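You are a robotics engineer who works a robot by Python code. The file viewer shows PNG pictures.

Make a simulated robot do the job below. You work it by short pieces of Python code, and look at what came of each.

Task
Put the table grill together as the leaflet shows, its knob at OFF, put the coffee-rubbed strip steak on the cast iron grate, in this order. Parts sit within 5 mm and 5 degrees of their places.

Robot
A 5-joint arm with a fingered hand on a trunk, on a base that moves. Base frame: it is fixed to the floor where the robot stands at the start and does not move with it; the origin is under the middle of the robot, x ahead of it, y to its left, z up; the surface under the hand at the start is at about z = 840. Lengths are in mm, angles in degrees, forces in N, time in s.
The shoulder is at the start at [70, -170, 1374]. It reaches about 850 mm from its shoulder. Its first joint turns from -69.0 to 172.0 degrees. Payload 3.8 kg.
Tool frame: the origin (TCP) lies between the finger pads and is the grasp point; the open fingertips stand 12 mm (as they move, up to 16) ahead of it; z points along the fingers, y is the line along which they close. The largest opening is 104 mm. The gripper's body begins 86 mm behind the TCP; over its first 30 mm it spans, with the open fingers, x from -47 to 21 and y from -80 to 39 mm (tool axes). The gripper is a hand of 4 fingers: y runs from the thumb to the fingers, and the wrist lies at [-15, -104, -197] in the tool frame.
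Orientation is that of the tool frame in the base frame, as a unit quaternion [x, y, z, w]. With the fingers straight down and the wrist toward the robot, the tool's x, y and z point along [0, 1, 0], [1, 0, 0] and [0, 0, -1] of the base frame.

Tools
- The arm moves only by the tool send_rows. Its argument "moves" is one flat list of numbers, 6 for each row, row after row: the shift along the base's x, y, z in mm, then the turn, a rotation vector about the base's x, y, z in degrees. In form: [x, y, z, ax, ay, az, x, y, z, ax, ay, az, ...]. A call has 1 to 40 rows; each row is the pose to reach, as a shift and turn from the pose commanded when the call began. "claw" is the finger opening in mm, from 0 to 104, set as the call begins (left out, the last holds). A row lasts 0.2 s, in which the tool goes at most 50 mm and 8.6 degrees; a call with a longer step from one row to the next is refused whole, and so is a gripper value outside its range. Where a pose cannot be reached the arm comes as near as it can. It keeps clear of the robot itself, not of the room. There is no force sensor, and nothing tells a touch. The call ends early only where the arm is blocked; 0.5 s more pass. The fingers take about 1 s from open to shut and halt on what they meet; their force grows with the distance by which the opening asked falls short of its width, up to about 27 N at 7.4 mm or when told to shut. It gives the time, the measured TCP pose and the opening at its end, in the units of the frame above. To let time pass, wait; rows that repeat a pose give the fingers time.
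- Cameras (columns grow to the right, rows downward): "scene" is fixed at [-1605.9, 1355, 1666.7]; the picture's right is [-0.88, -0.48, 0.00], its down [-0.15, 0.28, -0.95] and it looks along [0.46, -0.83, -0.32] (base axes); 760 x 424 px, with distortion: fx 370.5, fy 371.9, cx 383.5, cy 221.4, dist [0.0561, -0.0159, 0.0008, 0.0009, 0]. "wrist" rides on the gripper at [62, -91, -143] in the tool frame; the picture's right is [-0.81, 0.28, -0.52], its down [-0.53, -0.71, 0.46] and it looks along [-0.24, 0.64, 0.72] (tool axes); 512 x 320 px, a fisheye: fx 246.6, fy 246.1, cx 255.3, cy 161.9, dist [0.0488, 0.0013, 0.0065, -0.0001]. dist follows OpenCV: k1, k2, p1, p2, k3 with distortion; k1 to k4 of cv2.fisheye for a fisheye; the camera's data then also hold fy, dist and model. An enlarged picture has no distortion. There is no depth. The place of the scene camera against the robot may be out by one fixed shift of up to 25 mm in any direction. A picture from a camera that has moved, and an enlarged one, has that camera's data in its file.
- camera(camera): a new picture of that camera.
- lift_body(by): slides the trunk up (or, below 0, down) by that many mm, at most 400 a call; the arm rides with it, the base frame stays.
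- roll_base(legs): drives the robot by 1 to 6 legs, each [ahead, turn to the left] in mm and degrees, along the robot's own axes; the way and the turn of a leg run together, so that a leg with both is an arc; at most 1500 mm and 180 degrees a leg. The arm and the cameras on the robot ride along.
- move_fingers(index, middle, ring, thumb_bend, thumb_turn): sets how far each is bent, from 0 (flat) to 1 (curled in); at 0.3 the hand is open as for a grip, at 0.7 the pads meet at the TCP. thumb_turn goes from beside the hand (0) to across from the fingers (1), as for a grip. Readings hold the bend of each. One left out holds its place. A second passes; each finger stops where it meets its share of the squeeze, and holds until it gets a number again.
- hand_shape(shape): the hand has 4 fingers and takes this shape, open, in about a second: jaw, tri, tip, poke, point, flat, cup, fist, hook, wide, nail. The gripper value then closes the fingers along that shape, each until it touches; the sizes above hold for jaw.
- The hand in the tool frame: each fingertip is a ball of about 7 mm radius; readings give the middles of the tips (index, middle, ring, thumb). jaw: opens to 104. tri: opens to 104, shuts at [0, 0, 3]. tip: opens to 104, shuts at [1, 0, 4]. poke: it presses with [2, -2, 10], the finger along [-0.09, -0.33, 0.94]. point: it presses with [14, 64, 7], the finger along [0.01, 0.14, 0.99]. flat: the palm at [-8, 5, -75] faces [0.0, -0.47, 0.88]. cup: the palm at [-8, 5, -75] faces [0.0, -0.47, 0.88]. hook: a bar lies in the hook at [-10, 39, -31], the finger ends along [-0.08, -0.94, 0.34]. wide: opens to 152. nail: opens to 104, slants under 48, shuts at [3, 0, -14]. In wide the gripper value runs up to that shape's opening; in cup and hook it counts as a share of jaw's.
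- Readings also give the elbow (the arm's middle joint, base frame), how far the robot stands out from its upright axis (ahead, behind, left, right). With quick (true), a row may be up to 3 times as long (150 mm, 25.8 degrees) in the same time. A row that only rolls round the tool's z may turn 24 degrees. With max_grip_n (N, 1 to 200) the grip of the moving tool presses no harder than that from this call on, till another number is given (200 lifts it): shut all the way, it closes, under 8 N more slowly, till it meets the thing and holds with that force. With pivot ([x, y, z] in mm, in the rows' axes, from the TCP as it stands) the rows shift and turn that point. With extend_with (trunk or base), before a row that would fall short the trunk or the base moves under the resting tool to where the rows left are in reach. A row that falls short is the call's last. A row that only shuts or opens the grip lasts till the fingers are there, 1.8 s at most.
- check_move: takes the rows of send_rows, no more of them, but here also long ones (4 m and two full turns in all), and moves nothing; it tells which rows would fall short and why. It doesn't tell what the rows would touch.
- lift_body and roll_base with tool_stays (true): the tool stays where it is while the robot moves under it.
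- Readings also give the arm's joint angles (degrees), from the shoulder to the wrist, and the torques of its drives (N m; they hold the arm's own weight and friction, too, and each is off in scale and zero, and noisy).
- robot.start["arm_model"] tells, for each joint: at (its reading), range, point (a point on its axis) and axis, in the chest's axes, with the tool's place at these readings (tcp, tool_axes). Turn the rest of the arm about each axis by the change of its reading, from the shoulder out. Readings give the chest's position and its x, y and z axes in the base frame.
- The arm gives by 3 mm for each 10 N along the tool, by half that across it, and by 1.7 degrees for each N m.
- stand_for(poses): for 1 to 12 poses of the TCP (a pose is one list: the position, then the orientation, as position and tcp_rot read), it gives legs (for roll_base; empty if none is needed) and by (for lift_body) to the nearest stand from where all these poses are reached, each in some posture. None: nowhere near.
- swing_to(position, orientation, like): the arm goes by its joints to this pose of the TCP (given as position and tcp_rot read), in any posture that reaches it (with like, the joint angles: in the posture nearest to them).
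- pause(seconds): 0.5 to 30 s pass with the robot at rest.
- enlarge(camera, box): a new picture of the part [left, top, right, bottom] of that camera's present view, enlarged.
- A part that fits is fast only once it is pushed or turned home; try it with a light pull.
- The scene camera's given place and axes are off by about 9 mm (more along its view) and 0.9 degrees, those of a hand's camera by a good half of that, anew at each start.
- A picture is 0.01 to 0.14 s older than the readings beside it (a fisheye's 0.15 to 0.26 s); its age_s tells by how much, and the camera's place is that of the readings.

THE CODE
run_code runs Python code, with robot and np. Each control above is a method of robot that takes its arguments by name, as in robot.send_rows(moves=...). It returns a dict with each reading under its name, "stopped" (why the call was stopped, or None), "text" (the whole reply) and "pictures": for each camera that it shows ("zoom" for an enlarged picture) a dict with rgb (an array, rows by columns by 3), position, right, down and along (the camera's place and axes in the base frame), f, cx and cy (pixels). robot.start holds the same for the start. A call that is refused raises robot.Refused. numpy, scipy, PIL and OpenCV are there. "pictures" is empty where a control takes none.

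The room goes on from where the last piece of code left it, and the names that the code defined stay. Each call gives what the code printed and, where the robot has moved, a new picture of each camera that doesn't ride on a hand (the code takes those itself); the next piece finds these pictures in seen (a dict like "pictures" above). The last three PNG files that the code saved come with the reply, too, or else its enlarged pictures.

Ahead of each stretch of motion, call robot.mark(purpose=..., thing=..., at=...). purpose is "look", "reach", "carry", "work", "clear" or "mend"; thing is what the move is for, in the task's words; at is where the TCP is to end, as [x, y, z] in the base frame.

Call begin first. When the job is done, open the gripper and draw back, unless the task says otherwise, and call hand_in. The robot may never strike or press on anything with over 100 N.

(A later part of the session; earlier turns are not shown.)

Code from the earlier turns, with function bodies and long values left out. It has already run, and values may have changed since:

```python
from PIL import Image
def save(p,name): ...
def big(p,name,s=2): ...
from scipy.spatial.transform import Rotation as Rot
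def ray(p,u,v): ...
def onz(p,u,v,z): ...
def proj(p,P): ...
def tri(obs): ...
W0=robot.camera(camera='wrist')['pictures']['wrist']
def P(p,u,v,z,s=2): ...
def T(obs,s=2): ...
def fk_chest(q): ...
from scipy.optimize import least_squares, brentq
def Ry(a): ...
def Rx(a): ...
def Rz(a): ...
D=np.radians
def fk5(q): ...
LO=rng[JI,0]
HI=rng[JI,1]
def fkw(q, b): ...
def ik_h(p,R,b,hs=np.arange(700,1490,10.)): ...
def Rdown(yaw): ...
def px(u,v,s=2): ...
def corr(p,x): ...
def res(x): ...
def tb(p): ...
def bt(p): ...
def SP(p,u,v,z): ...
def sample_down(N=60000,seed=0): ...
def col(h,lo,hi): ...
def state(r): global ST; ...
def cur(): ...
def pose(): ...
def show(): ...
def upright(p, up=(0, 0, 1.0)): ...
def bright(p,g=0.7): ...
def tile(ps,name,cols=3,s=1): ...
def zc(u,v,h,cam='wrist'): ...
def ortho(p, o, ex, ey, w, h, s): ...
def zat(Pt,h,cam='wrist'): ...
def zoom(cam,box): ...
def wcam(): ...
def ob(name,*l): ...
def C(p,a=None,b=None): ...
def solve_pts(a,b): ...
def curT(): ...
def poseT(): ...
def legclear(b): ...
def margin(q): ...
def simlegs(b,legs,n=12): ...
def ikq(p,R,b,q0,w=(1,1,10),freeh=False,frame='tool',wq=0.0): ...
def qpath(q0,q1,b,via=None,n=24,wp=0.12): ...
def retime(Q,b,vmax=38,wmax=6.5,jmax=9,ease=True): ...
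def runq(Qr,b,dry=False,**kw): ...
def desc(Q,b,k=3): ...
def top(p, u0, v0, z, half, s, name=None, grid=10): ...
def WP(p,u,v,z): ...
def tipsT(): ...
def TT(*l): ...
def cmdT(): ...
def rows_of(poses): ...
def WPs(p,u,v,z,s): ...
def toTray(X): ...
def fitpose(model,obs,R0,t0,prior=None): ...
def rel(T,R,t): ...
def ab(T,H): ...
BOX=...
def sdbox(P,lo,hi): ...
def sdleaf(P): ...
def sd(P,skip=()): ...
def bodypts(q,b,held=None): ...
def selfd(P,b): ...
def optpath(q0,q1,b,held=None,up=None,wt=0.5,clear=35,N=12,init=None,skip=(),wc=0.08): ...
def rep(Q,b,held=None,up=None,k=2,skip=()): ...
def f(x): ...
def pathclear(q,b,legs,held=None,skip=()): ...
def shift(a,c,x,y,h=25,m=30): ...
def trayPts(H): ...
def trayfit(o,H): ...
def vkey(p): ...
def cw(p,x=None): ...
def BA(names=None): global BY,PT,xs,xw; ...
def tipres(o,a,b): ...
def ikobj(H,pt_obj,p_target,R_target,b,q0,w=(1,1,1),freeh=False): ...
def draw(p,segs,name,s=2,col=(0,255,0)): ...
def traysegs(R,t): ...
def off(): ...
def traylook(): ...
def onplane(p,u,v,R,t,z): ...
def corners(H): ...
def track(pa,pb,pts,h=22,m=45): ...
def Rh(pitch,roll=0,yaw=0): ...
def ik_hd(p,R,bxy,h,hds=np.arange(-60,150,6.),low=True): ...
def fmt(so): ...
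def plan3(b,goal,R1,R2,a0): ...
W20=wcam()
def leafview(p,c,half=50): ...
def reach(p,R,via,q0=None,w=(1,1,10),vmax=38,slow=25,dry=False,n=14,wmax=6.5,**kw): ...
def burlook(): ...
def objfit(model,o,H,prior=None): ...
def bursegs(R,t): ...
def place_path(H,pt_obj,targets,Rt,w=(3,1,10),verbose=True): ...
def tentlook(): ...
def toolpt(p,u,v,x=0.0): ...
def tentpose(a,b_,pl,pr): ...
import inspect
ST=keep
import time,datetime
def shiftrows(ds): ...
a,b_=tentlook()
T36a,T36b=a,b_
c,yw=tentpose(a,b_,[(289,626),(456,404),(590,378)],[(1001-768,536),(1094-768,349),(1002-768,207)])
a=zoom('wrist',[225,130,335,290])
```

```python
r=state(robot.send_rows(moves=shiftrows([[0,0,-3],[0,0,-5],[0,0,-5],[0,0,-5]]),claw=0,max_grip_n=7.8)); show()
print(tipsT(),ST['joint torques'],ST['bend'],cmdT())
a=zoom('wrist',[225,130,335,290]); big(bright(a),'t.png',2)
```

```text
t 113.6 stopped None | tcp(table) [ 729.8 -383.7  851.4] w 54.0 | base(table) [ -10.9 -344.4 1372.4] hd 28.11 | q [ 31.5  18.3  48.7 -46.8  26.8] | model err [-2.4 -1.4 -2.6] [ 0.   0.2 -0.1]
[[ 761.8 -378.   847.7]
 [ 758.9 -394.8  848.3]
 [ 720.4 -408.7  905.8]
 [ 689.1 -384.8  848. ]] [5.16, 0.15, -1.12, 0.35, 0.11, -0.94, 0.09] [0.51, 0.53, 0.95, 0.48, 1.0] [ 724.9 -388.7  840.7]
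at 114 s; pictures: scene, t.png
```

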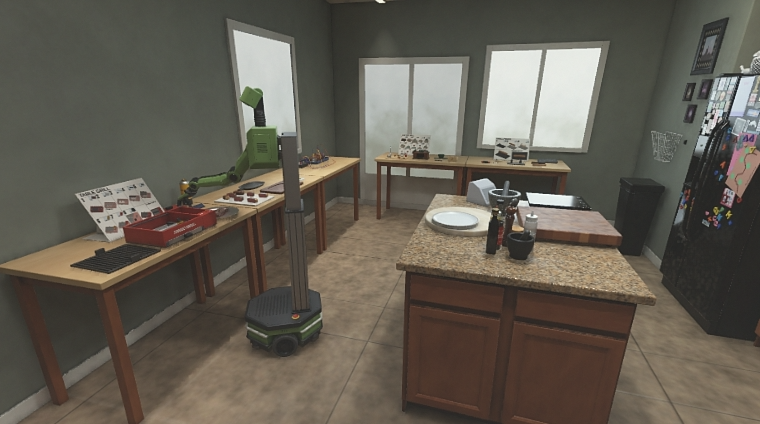

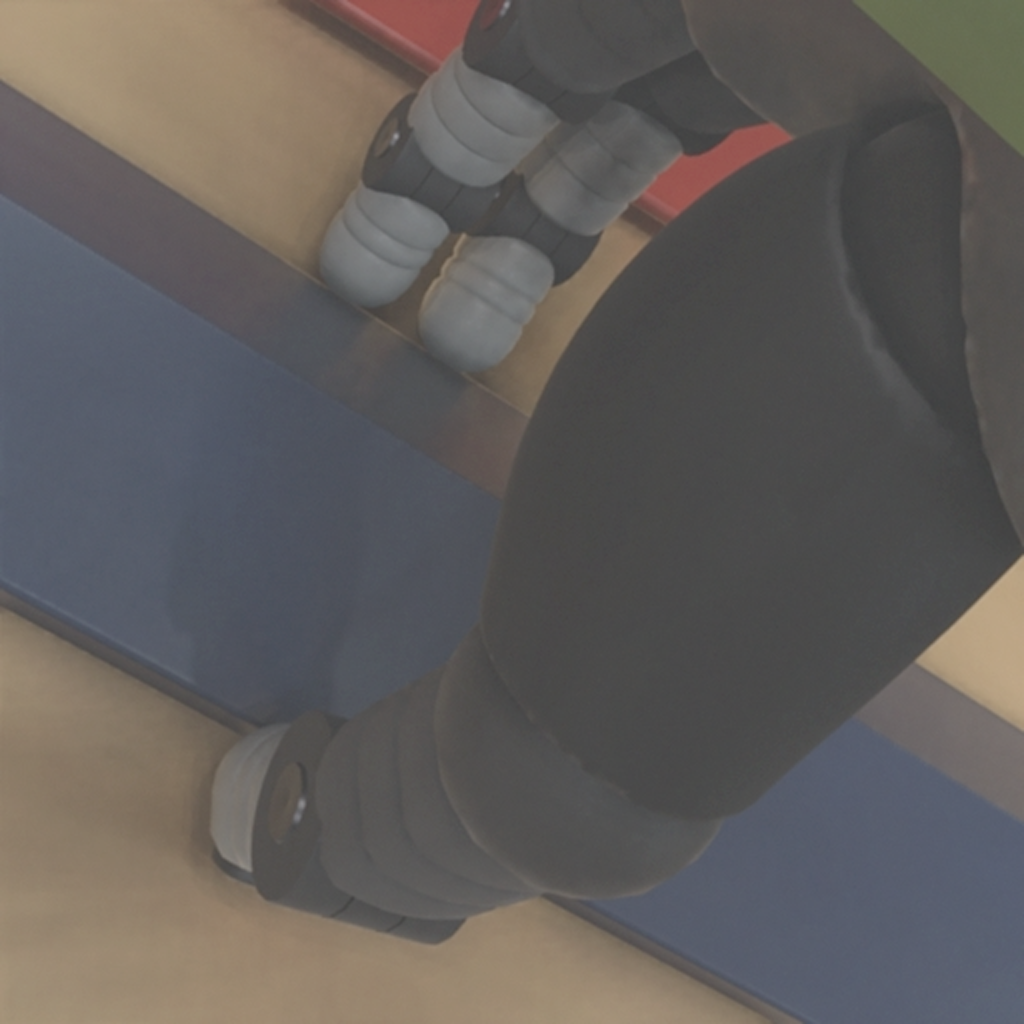

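```python
robot.mark(purpose='carry',thing='heat tent',at=bt([470,40.1,906]).tolist())
r=state(robot.send_rows(moves=shiftrows([[0,0,2],[0,0,5],[0,0,8],[0,0,11],[0,0,15],[0,0,21]]),claw=0,max_grip_n=10)); show()
print(tipsT(),ST['joint torques'],ST['bend'],cmdT())
a=zoom('wrist',[225,130,335,290]); T37a,T37b=tentlook(); tile([bright(a),T37a,T37b],'t.png',3,1)
```

```text
t 115.3 stopped None | tcp(table) [ 725.8 -387.2  861.2] w 35.6 | base(table) [  -7.5 -344.3 1373.7] hd 28.11 | q [ 29.4  18.9  54.4 -50.8  27.6] | model err [-0.1 -1.3  0.1] [-0.1 -0.  -0. ]
[[ 748.3 -380.5  857.7]
 [ 747.1 -397.4  858.6]
 [ 718.  -411.   921.7]
 [ 699.7 -386.   857.9]] [14.68, 3.85, -1.12, 5.78, 0.04, 0.75, 0.15] [0.59, 0.59, 0.99, 0.56, 1.0] [ 725.4 -389.3  862. ]
at 115 s; pictures: scene, t.png
```

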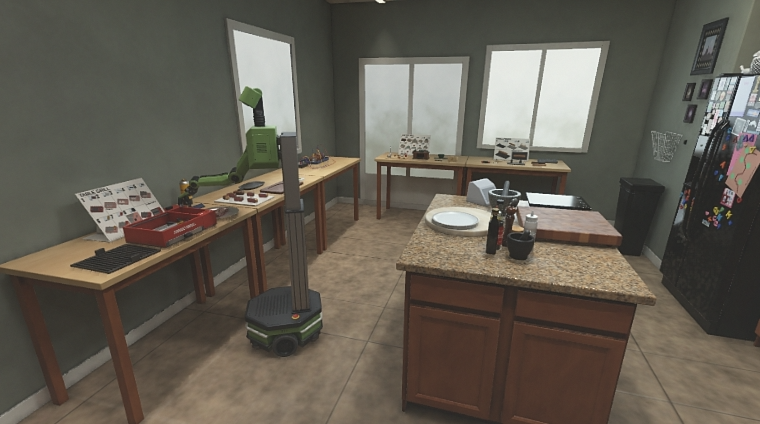

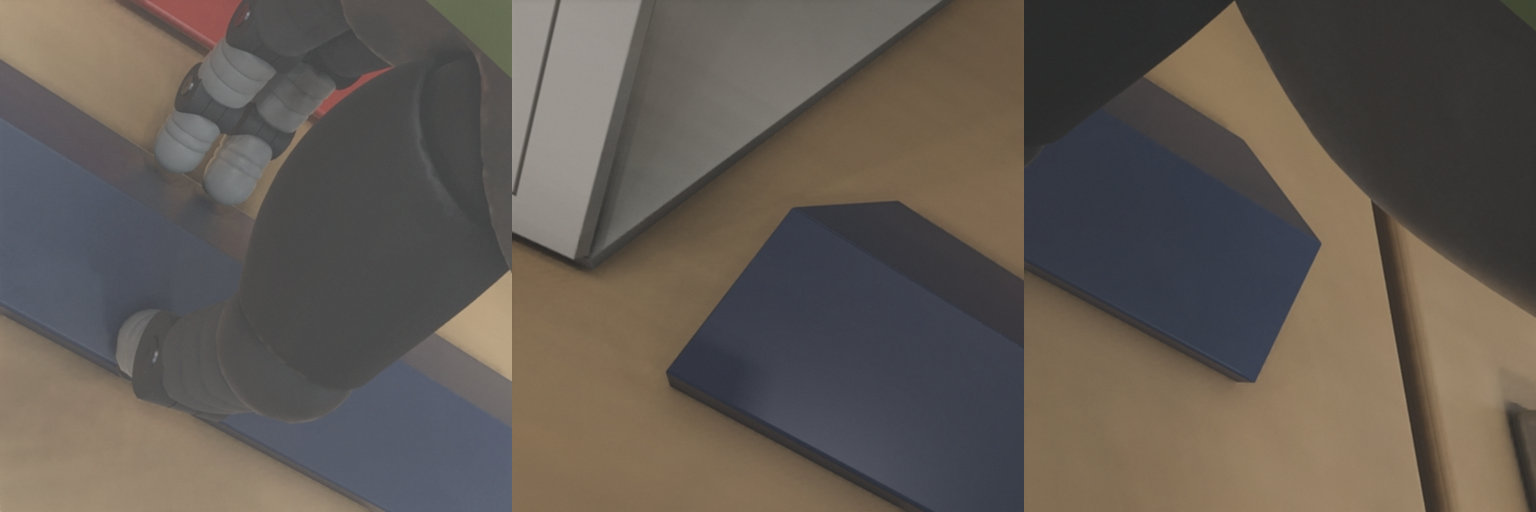

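```python
print(LO,HI); print(BOX)
for k,v in list(globals().items()):
    if isinstance(v,dict) and 'rgb' in v and 'position' in v and v['rgb'].shape[:2]==(320,512):
        print(k,np.round(tb(np.array(v['position']))),end='; ')
```

```text
[ -66.  -23.    2. -115. -172.] [170. 147. 144. 115. 172.]
{'table': ([305, -2500, 780], [932, 565, 843]), 'wall': ([935, -3000, 0], [1100, 3000, 2500]), 'body': ([338, -214, 840], [606, 190, 942]), 'grate': ([340, 215, 840], [600, 495, 876]), 'can': ([805, -568, 840], [878, -495, 1040]), 'plate': ([345, -520, 840], [615, -245, 885])}
W0 [ 313. -385. 1172.]; W1 [ 492.  -50. 1171.]; p [ 635. -322.  984.]; W2 [ 605.  791. 1172.]; W3 [ 810.  597. 1073.]; W5f [ 806.  584. 1006.]; W6f [ 812.  597. 1078.]; W11 [  16.  101. 1068.]; W20 [ 496. -307. 1151.]; W21f [ 568. -338.  998.]; W22f [ 568. -338.  999.]; W24 [ 375.  101. 1111.]; W27 [ 371.   98. 1134.]; W28f [ 636. -321.  998.];
at 115 s; pictures: none, as the robot has not moved
```

```python
W37=wcam()
t1=top(W0,520,-560,841.7,260,1.45,grid=40); t2=top(W20,520,-560,841.7,260,1.45,grid=40)
Image.fromarray(np.hstack([t1['rgb'],t2['rgb']])).save('t.png')
s=zoom('scene',[195,150,315,240]); big(s,'s.png',2)
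print(WPs(T36b,1385-768,590,841.7,1.5),WPs(T36b,1420-768,597,853,1.5))
```

```text
[ 706.1 -643.   841.7] [ 703.2 -634.3  853. ]
at 115 s; pictures: t.png, s.png
```

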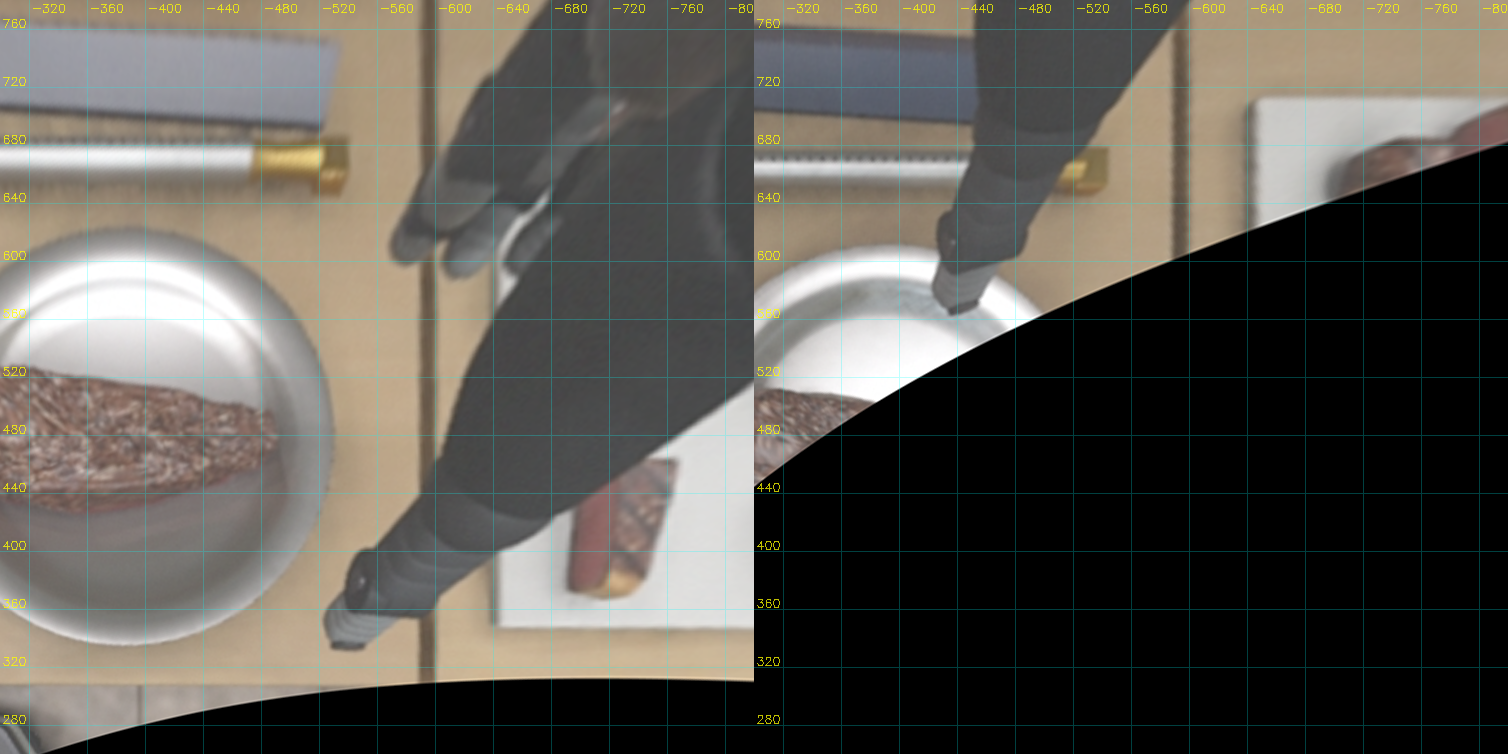

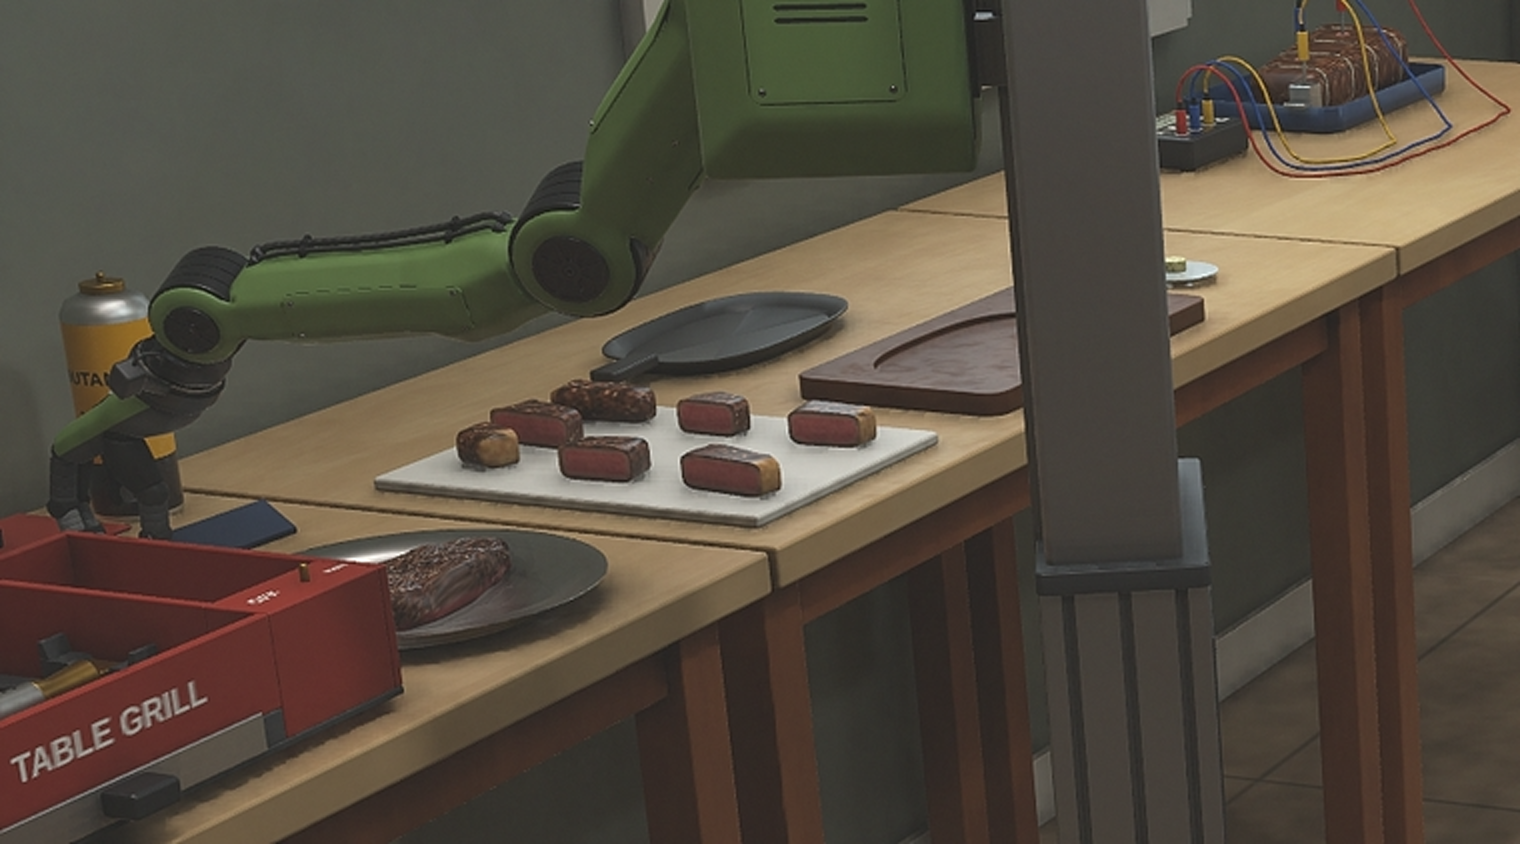

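```python
from scipy.optimize import minimize
PL=np.array([480.,-385]); CAN=np.array([842.,-531])
def rot2(a): return np.array([[np.cos(D(a)),-np.sin(D(a))],[np.sin(D(a)),np.cos(D(a))]])
tp=np.array([[x,y] for x in(-28.5,28.5) for y in np.linspace(-138,138,15)]+[[0,-138],[0,138]])
def boxd(P,lo,hi):
    d=np.maximum(np.array(lo)-P,P-np.array(hi)); return np.linalg.norm(np.maximum(d,0),axis=1)+np.minimum(d.max(1),0)
def clr(c,psi):
    P=c+tp@rot2(psi).T
    th=c+np.array([[-52.,0]])@rot2(psi).T; fi=c+np.array([[48.,-14],[48,14]])@rot2(psi).T
    A=np.vstack([P,th,fi])
    return np.array([(np.linalg.norm(A-PL,axis=1)-137).min(),boxd(A,[345,-1000],[707,-639]).min(),(np.linalg.norm(A-CAN,axis=1)-34).min(),boxd(A,[800,-478],[907,-272]).min()])
from scipy.interpolate import PchipInterpolator as PI
K=np.array([[724.5,-388.5,-3.9],[713,-435,-14],[690,-480,-28],[655,-516,-45],[610,-545,-61],[555,-568,-76],[490,-580,-86],[420,-582,-90],[370,-582,-90],[317,-582,-90]])
sK=np.r_[0,np.cumsum(np.linalg.norm(np.diff(K[:,:2],axis=0),axis=1))]
DP=PI(sK,K)
for s_ in np.linspace(0,sK[-1],16): x=DP(s_); print(np.round(x),np.round(clr(x[:2],x[2])))
def dragfit(b,ss=np.linspace(0,sK[-1],9),q0=None):
    q=np.array([30.6,18.3,48.4,-45.8,27.]) if q0 is None else q0; out=[]
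    for s_ in ss:
        x=DP(s_); q,_,ep,er=ikq(np.r_[x[:2],852],Rdown(x[2]),b,q,w=(10,0.3,10)); out.append(np.r_[q,np.linalg.norm(ep),er])
    return np.array(out)
q,b=curT(); print(np.round(dragfit(b),1))
```

```text
[ 724. -388.   -4.] [ 56. 113.  64.  27.]
[ 717. -421.  -11.] [51. 78. 80. 29.]
[ 706. -453.  -19.] [47. 47. 73. 23.]
[ 689. -481.  -29.] [41. 23. 77. 20.]
[ 666. -506.  -40.] [34.  9. 88. 23.]
[ 640. -527.  -51.] [26.  3. 69. 35.]
[ 612. -544.  -61.] [19.  2. 67. 59.]
[ 581. -559.  -70.] [13.  5. 87. 95.]
[ 550. -569.  -77.] [  9.  11. 121. 126.]
[ 517. -577.  -83.] [  6.  13. 156. 159.]
[ 484. -580.  -87.] [  6.  10. 188. 192.]
[ 451. -582.  -89.] [ 11.   9. 221. 224.]
[ 417. -582.  -90.] [ 21.   9. 254. 256.]
[ 384. -582.  -90.] [ 32.   9. 287. 288.]
[ 350. -582.  -90.] [ 32.   9. 320. 321.]
[ 317. -582.  -90.] [ 33.  17. 354. 353.]
[[  30.2   18.6   51.5  -49.2   27.3    0.    -0.    -0.     0. ]
 [  22.7   23.7   60.4  -54.1   43.3    0.     0.     3.3   -0. ]
 [  10.4   29.2   73.3  -57.7   70.9    0.     0.    13.    -0. ]
 [   0.3   32.9   84.3  -67.1   95.2    0.     4.1   17.6   -0.7]
 [   0.8   32.3   87.5  -89.8  102.4    0.1    5.1    5.4   -0.3]
 [   0.3   30.9   88.8 -106.5  105.6    0.     2.4   -6.2    0.1]
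 [  -7.9   30.1   98.3 -113.2  113.1    0.     0.1   -7.4    0. ]
 [ -19.    29.4  109.7 -114.   120.1    0.     0.2   -5.8    0. ]
 [ -28.5   28.   117.7 -114.   123.8    0.     1.3   -7.1    0. ]]
at 115 s; pictures: none, as the robot has not moved
```

```python
K=np.array([[724.5,-388.5,-3.9],[715,-428,-15],[695,-466,-30],[660,-503,-47],[612,-538,-63],[555,-567,-77],[490,-581,-86.5],[420,-581,-90],[370,-580,-90],[317,-580,-90]])
sK=np.r_[0,np.cumsum(np.linalg.norm(np.diff(K[:,:2],axis=0),axis=1))]
DP=PI(sK,K)
print([tuple(np.round(clr(DP(s_)[:2],DP(s_)[2])).astype(int)[:2].tolist()) for s_ in np.linspace(0,sK[-1],16)])
ss=np.linspace(0,sK[-1],9)
def dragfit(b,ss=ss,q0=None,w=(4,1,4)):
    q=np.array([30.6,18.3,48.4,-45.8,27.]) if q0 is None else q0; out=[]
    for s_ in ss:
        x=DP(s_); q,_,ep,er=ikq(np.r_[x[:2],852],Rdown(x[2]),b,q,w=w); out.append(np.r_[q,np.linalg.norm(ep),er])
    return np.array(out)
def cost(b):
    o=dragfit(list(b)); return np.r_[o[:,5]*3,o[:,6]*4,o[:,7],o[:,8]*2,o[-1,7]*2,o[0,7]*2]
t0=time.time()
for b0 in ([-8,-344,28,1373],[-20,-250,10,1400],[-20,-400,20,1300]):
    s=least_squares(cost,b0,x_scale=[50,50,5,50],diff_step=None,bounds=([-200,-800,-60,1100],[5,300,100,1485]),max_nfev=15)
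    print(np.round(s.x,1),round(s.cost,1),time.time()-t0); print(np.round(dragfit(list(s.x)),1))
```

```text
[(56, 113), (51, 77), (45, 50), (38, 32), (29, 21), (21, 15), (14, 13), (11, 12), (8, 14), (8, 12), (7, 9), (10, 10), (20, 10), (30, 11), (30, 11), (31, 18)]
[  -7.8 -313.5   29.5 1372.7] 257.4 21.163034915924072
[[  27.7   22.2   53.8  -51.    27.3    0.    -0.1   -3.8    0.2]
 [  20.7   27.3   61.2  -56.5   48.3    0.     0.1    1.6   -0.1]
 [  10.8   31.8   72.2  -65.    74.6    0.     1.4    8.1   -0.4]
 [   4.4   34.3   79.8  -78.3   91.5    0.     2.8    6.4   -0.4]
 [   0.5   35.1   84.3  -92.7  102.3    0.     1.1    0.9   -0. ]
 [  -9.8   36.2   95.   -99.   117.9    0.    -1.4    4.1   -0.1]
 [ -20.8   36.2  106.  -101.5  129.5    0.    -1.1    7.1   -0.2]
 [ -29.7   35.2  114.1 -103.5  133.7    0.    -0.7    5.1   -0.2]
 [ -37.4   33.4  120.1 -105.2  135.1    0.    -0.1    0.9   -0. ]]
[ -20.  -246.7   10.  1400.1] 6854.6 29.527334690093994
[[  46.6    8.3   10.9   -6.4   12.9    0.4  -14.5    4.3    0.7]
 [  48.9   12.8   11.4  -23.2   28.4    0.    -0.6    9.2   -0.3]
 [  27.9   17.5   47.3  -39.4   56.     0.     1.9   19.4   -1.2]
 [  16.2   21.7   63.2  -47.6   76.7    0.     6.6   24.3   -2.5]
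 [  11.1   24.5   72.4  -64.3   87.9    0.    11.    17.3   -2.5]
 [   6.8   26.    79.6  -80.1   95.1    0.    11.6    8.5   -1.3]
 [   0.5   26.7   88.   -90.8   99.1    0.    10.3    2.    -0.4]
 [  -7.9   27.6   96.9  -96.6  101.5    0.     8.6   -2.2    0.1]
 [ -16.6   28.4  104.7 -100.   104.     0.     7.2   -5.8    0.5]]
[ -18.1 -316.2   30.3 1381.1] 275.2 54.48057222366333
[[  30.4   22.4   47.3  -47.1   27.     0.    -0.1   -3.5    0.1]
 [  22.9   27.3   55.8  -53.1   48.2    0.     0.1    2.    -0.1]
 [  12.3   31.7   67.8  -62.    74.7    0.     1.5    8.6   -0.5]
 [   5.8   34.1   76.   -75.7   91.6    0.     3.     6.9   -0.5]
 [   1.9   34.9   80.7  -90.3  102.3    0.     1.5    1.1   -0.1]
 [  -7.9   35.7   91.2  -97.7  117.     0.    -1.3    3.4   -0.1]
 [ -19.1   35.7  102.8 -100.2  128.9    0.    -1.1    6.7   -0.2]
 [ -28.2   34.7  111.3 -102.4  133.3    0.    -0.6    5.    -0.2]
 [ -35.9   32.9  117.5 -104.1  134.9    0.    -0.1    1.    -0. ]]
at 115 s; pictures: none, as the robot has not moved
```

```python
q,b=curT(); print(b)
def st(x): return [b[0]+x[2]*np.cos(D((b[2]+x[0])/2)),b[1]+x[2]*np.sin(D((b[2]+x[0])/2)),x[0],x[1]]
for d in (0,30):
    s=least_squares(lambda x:cost(st([x[0],x[1],d])),[30,1373],x_scale=[5,50],max_nfev=10)
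    print(d,np.round(st([*s.x,d]),1),round(s.cost,1)); print(np.round(dragfit(st([*s.x,d])),1))
```

```text
[  -7.5 -344.3   28.1 1373.7]
0 [  -7.5 -344.3   30.8 1341.8] 241.7
[[  27.1   22.1   61.5  -58.2   29.1    0.    -0.1   -2.7    0.1]
 [  20.1   27.4   69.1  -63.9   50.1    0.     0.2    2.4   -0.1]
 [  10.5   32.1   79.6  -72.6   75.9    0.     1.5    8.4   -0.5]
 [   4.6   34.5   86.9  -86.2   92.5    0.     2.7    6.5   -0.4]
 [   1.1   35.2   91.1 -100.7  102.9    0.     1.     0.8   -0. ]
 [  -9.2   36.1  101.9 -107.   118.7    0.    -1.5    4.4   -0.1]
 [ -19.5   35.7  112.7 -110.   129.6    0.    -1.2    7.    -0.2]
 [ -27.9   34.3  120.8 -112.6  133.2    0.    -0.6    4.5   -0.1]
 [ -35.8   32.   127.1 -114.   134.7    0.     0.3    0.5   -0. ]]
30 [  18.7 -329.6   30.6 1357.4] 210.5
[[  21.1   22.7   67.5  -58.8   30.9    0.    -0.1   -3.4    0.1]
 [  14.5   28.2   73.6  -64.1   52.1    0.     0.1    1.5   -0.1]
 [   5.6   32.8   82.7  -72.6   77.7    0.     1.4    7.    -0.4]
 [   0.2   34.9   88.9  -86.2   93.8    0.     2.2    4.6   -0.3]
 [  -4.    35.6   93.2  -99.5  105.2    0.     0.     0.    -0. ]
 [ -16.2   37.   104.7 -102.6  124.     0.    -1.5    6.7   -0.2]
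 [ -25.2   36.1  113.6 -105.9  133.     0.    -1.     7.2   -0.2]
 [ -33.1   34.3  120.6 -108.4  135.5    0.    -0.4    3.8   -0.1]
 [ -40.    31.6  125.7 -110.2  135.5    0.     0.2   -1.5    0.1]]
at 115 s; pictures: none, as the robot has not moved
```

```python
for hd in (30,31,32):
    o=dragfit([b[0],b[1],hd,1373]); print(hd,'pitch',np.round(o[:,6],1),'roll',np.round(o[:,7],1),'q4',o[-1,3].round())
    print('  grip',ikq(np.array([288,-580,840.]),Rdown(-90),[b[0],b[1],hd,1373],o[-1,:5],w=(4,1,4))[::3])
print(robot.roll_base.__doc__ if robot.roll_base.__doc__ else '')
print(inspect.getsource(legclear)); print(legclear(simlegs(b,[[0,3]])))
```

```text
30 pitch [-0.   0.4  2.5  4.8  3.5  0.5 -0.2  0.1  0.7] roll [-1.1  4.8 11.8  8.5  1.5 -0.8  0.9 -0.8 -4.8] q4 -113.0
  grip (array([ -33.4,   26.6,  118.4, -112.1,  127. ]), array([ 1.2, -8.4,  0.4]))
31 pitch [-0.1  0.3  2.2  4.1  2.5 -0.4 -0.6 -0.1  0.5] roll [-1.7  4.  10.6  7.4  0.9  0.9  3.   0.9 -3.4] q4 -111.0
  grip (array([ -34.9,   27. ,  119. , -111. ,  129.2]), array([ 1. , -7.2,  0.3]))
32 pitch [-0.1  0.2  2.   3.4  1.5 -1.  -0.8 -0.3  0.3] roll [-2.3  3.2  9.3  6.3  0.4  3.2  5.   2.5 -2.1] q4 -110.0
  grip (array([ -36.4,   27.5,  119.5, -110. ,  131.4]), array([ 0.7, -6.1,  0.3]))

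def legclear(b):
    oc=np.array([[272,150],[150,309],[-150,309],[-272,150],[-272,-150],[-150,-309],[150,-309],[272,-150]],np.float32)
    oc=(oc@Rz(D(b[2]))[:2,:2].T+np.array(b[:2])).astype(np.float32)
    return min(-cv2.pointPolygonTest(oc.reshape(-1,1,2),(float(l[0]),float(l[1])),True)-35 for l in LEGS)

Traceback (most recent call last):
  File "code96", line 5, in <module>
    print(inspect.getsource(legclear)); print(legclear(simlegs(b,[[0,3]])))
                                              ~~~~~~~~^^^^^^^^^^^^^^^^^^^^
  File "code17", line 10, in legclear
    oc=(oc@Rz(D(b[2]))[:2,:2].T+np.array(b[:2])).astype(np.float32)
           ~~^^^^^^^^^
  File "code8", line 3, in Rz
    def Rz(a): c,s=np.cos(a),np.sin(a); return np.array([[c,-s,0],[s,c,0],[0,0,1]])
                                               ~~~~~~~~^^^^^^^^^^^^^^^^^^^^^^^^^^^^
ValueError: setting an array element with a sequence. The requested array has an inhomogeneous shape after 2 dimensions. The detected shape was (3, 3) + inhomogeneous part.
at 115 s; pictures: none, as the robot has not moved
```

```python
print([round(legclear(x)) for x in simlegs(b,[[0,5]])[::4]])
robot.mark(purpose='mend',thing='heat tent',at=bt([317,-580,852]).tolist())
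r=state(robot.roll_base(legs=[[0,4.8]],tool_stays=True)); show(); print(tipsT(),cmdT(),Rot.from_matrix(poseT()[1]@Rdown(0).T).as_rotvec(degrees=True))
T38a,T38b=tentlook(); tile([T38a,T38b],'t.png',2,1.5)
```

```text
[67, 63, 59, 55]
t 116.5 stopped None | tcp(table) [ 727.4 -388.2  863.6] w 23.2 | base(table) [  -8.  -344.4 1373.8] hd 28.11 | q [ 29.4  18.9  54.7 -50.9  27.6] | model err [-1.9  0.1 -0.4] [ 0.   0.2 -0.1]
[[ 742.7 -381.3  860.2]
 [ 744.7 -396.7  859.8]
 [ 719.3 -412.   924.1]
 [ 706.5 -387.3  859.3]] [ 727.2 -387.7  863.3] [ 0.1 -1.  -3.8]
at 116 s; pictures: scene, t.png
```

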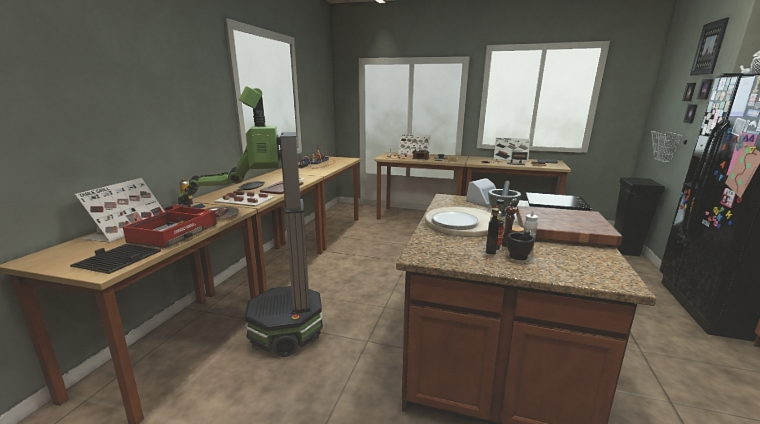

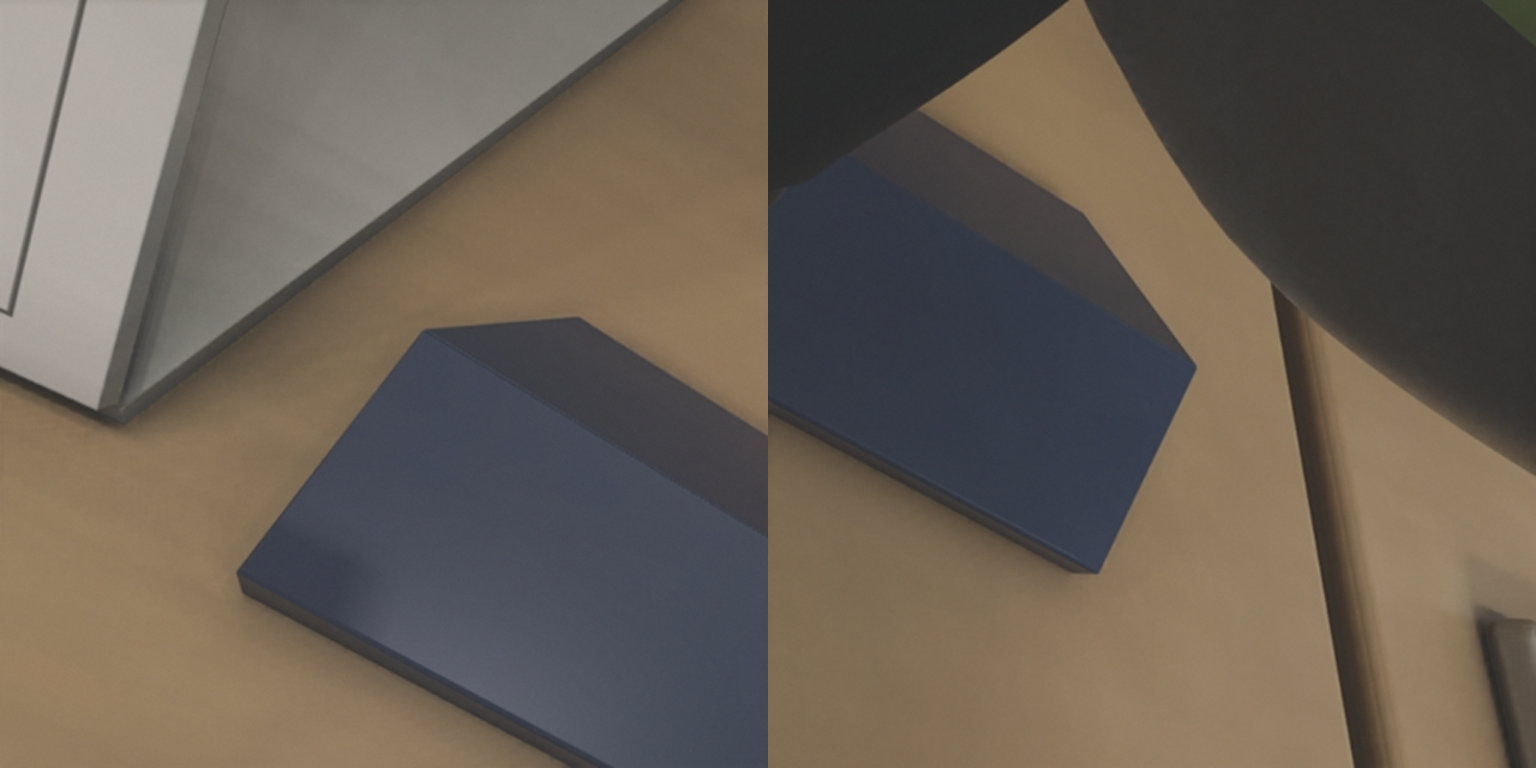

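```python
print(ST['text'][:500]); print(ST['joint torques'])
print(tentpose(T38a,T38b,[(238,573),(424,330),(579,317)],[(1099-768,572),(1196-768,367),(1085-768,213)]))
```

```text
time_s: 116.5
position: [796.1, -214.6, 863.6]
tcp_rot: [0.648, 0.762, 0.007, 0.005]
width: 23.2
shape: tri
bend: [0.64, 0.62, 0.99, 0.59, 1.0]
fingertips: [[7.9, 14.7, 3.7], [-7.4, 17.7, 4.1], [-24.2, -5.5, -60.6], [-0.5, -21.0, 3.9]]
joint angles: [29.4, 18.9, 0.0, 54.7, 0.0, -50.9, 27.6]
joint torques: [12.64, 3.24, -1.06, 4.16, 0.06, 0.09, 0.09]
elbow: [443.5, -379.2, 1107.9]
trunk travel left (down, up): [-826.0, 114.0]
robot x, y, heading: [67.5, -334.8, 41.1]
stands out: [674.0, 272.0, 30
[12.64, 3.24, -1.06, 4.16, 0.06, 0.09, 0.09]
[ 704.3 -248.5  846.3] [ 733.3 -250.1  865.7] [ 762.1 -252.4  846.3] [ 685.6 -524.3  846.3] [ 714.5 -526.7  865.7] [ 743.6 -528.9  846.3]
(array([ 723.9, -388.5,  841.8]), np.float64(-3.8582159817331783))
at 116 s; pictures: none, as the robot has not moved
```

```python
r=state(robot.send_rows(moves=shiftrows([[0,0,8],[0,0,14]]),claw=66)); show()
r=state(robot.roll_base(legs=[[0,4.8]])); show(); print(tipsT())
Q=reach([724.3,-388.5,849.5],Rdown(-3.9),via=[[724.5,-370,876],[724.3,-388.5,872]],w=(4,1,4),vmax=24,dry=True)
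```

```text
t 117.3 stopped None | tcp(table) [ 727.7 -388.   876.7] w 60.5 | base(table) [  -7.2 -344.2 1373.7] hd 28.12 | q [ 28.8  19.3  58.6 -54.1  27.8] | model err [-1.2  0.6  1.5] [ 0.1 -0.1  0.1]
t 118.5 stopped None | tcp(table) [ 728.2 -326.4  876.9] w 63.8 | base(table) [  -7.  -343.1 1373.8] hd 32.90 | q [ 28.8  19.3  58.5 -54.   27.8] | model err [-0.6  1.3  0.9] [-0.1 -0.1 -0. ]
[[ 768.2 -317.4  874.2]
 [ 768.9 -333.1  873.6]
 [ 720.8 -351.5  932.5]
 [ 688.  -327.   872.8]]
goal [ 26.   23.2  55.1 -51.5  31.2] pos err [ 0.  0. -0.] rot err [-0.1 -2.8  0.1]
[28, 20, 59, -55, 28] [728, -335, 877] clr 25(1) self 152 tilt 1
[27, 23, 59, -56, 29] [726, -372, 871] clr 19(0) self 160 tilt 3
[26, 23, 56, -52, 31] [725, -388, 853] clr 1(1) self 162 tilt 3
[26, 23, 55, -51, 31] [724, -388, 849] clr -1(1) self 162 tilt 3
6 rows: every row is in reach
at 119 s; pictures: scene
```

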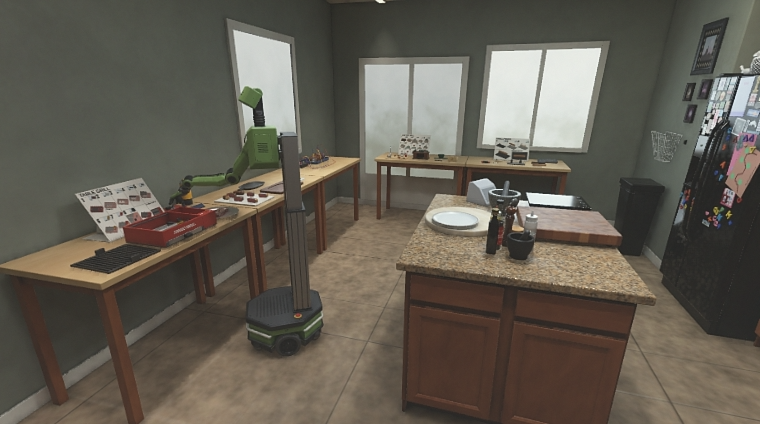

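```python
Q=reach([724.3,-388.5,848.5],Rdown(-3.9),via=[[724.5,-370,876],[724.3,-388.5,872]],w=(4,1,4),vmax=24,claw=60,max_grip_n=10)
print(tipsT())
r=state(robot.send_rows(moves=[0]*6,claw=0,max_grip_n=9)); show(); print(tipsT(),ST['joint torques'])
T39a,T39b=tentlook(); a=zoom('wrist',[225,130,335,290]); tile([bright(a),T39a,T39b],'t.png',3,1)
```

```text
goal [ 26.   23.2  54.9 -51.3  31.2] pos err [ 0.  0. -0.] rot err [-0.1 -2.8  0.1]
t 120.2 stopped None | tcp(table) [ 726.2 -389.   851.9] w 59.3 | base(table) [  -7.8 -345.1 1374. ] hd 32.90 | q [ 26.2  23.2  55.2 -51.5  31.1] | model err [-1.1 -0.2 -0.1] [-0.1  0.1  0. ]
[[ 764.2 -384.4  847.8]
 [ 763.9 -399.9  848.9]
 [ 717.4 -411.   908.6]
 [ 687.7 -386.7  849.5]]
t 120.9 stopped None | tcp(table) [ 726.7 -388.7  852.1] w 54.1 | base(table) [  -7.4 -345.1 1373.9] hd 32.90 | q [ 26.3  23.2  55.2 -51.6  31.1] | model err [-0.8 -0.1  0.4] [-0.1 -0.   0. ]
[[ 759.8 -382.8  848.6]
 [ 757.8 -400.   848.6]
 [ 718.1 -410.7  908.9]
 [ 690.  -386.1  848.8]] [11.0, 3.47, -0.75, 3.29, 0.07, -0.06, -0.04]
at 121 s; pictures: scene, t.png
```

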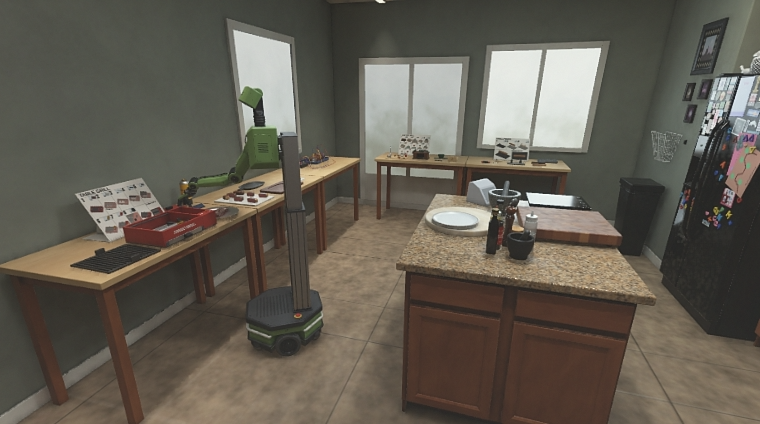

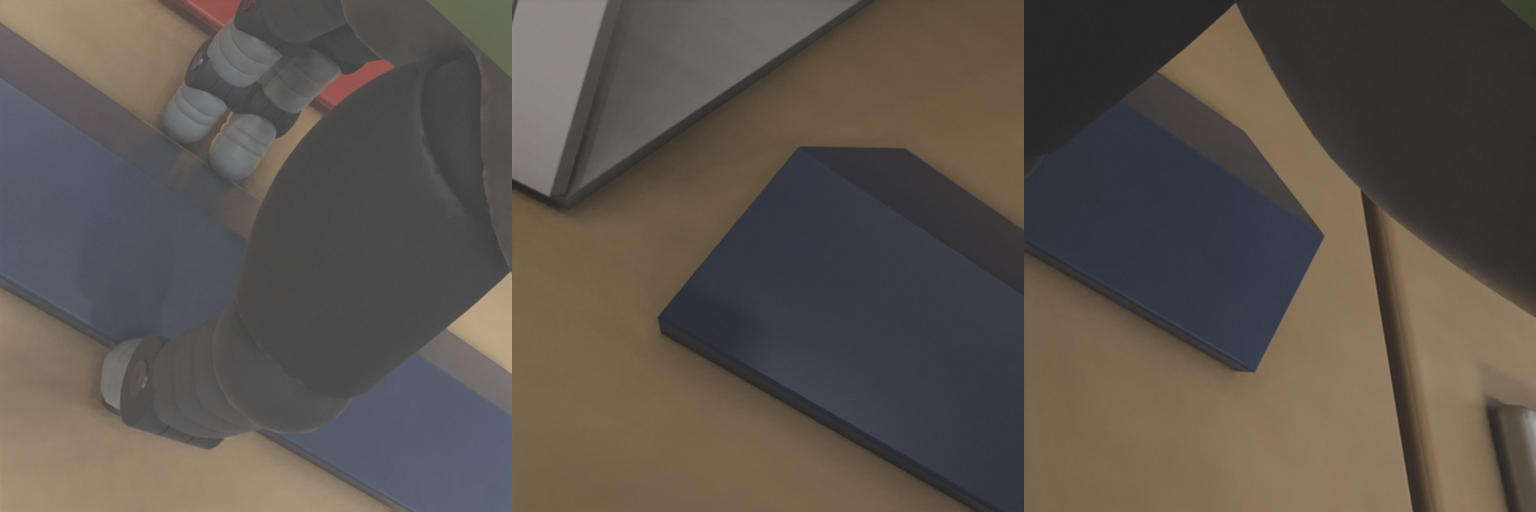

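```python
def dragrows(s0,s1,step=16,z=848.5,off=None):
    q,b=curT(); n=max(2,int(np.ceil((s1-s0)/step))); 
    f=np.r_[0.45,np.ones(n-1),0.55] ; ss_=s0+(s1-s0)*np.cumsum(f)/f.sum(); Q=[]
    for s_ in ss_:
        x=DP(s_)+(0 if off is None else off(s_))
        q1,_,ep,er=ikq(np.r_[x[:2],z],Rdown(x[2]),b,q,w=(4,1,4))
        q,_,ep,er=ikq(np.r_[x[:2],z+0.7*35*abs(np.sin(D(er[0])))],Rdown(x[2]),b,q1,w=(4,1,4)); Q.append(q)
    return np.array(Q),b
print(sK)
Q,b=dragrows(0,sK[3]); runq(Q,b)
print(tipsT(),ST['joint torques'])
W40=wcam(); big(bright(W40),'w.png',3)
```

```text
[  0.   40.6  83.6 134.5 193.9 257.9 324.3 394.3 444.4 497.4]
t 123.3 stopped None | tcp(table) [ 663.3 -502.   855.9] w 47.1 | base(table) [  -8.  -343.8 1373.5] hd 32.90 | q [  7.5  33.2  76.1 -68.6  81.9] | model err [-1.2  0.7 -0.7] [-0.  -0.  -0.2]
[[ 688.9 -516.4  851.9]
 [ 679.4 -529.8  851. ]
 [ 635.5 -522.8  912.6]
 [ 640.4 -477.9  852.5]] [3.81, 5.79, -0.73, 1.81, 0.09, -1.08, 0.07]
at 123 s; pictures: scene, w.png
```

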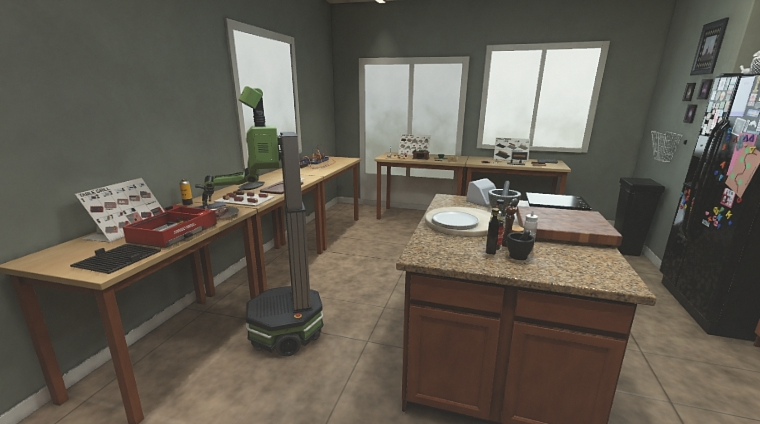

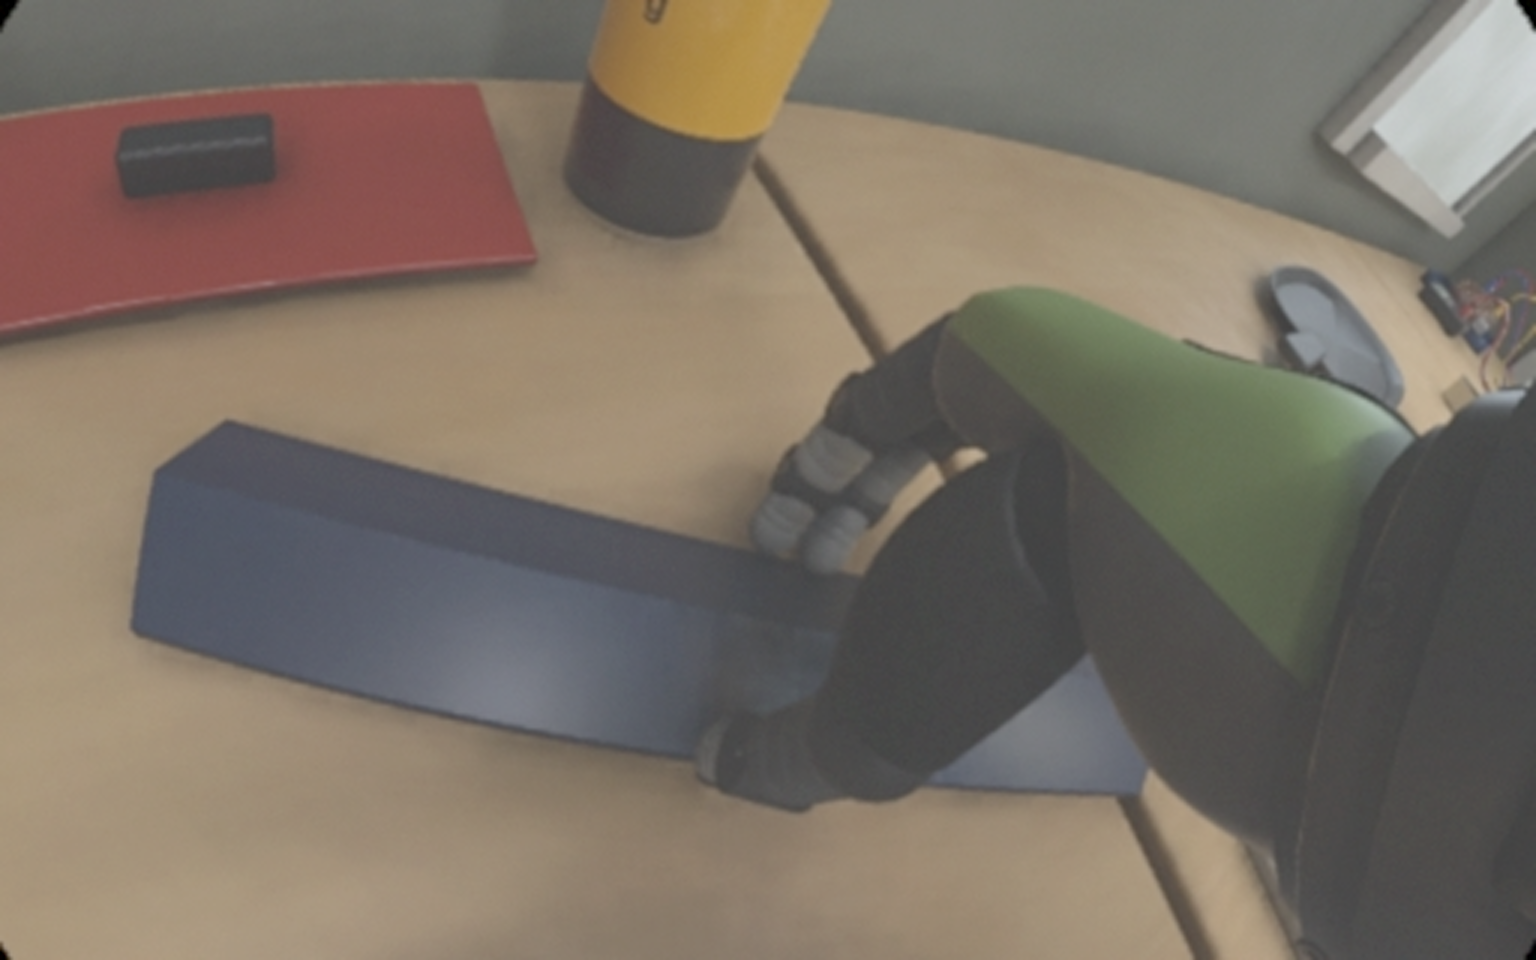

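```python
a=zoom('wrist',[20,125,120,225]); b_=zoom('wrist',[345,220,445,320]); T40a,T40b=a,b_
tile([bright(a),bright(b_)],'t.png',2,1.5)
print(WPs(W40,132,626,846.3,3),WPs(W40,156,470,865.7,3),WPs(W40,228,420,846.3,3),WPs(W40,1139,792,846.3,3))
print(WPs(W40,1240,845,841.7,3),WPs(W40,1300,950,841.7,3))
```

```text
[ 708.1 -359.8  846.3] [ 733.1 -373.9  865.7] [ 757.4 -388.4  846.3] [ 571.  -597.7  846.3]
[ 525.9 -638.8  841.7] [ 474.  -644.1  841.7]
at 123 s; pictures: t.png
```

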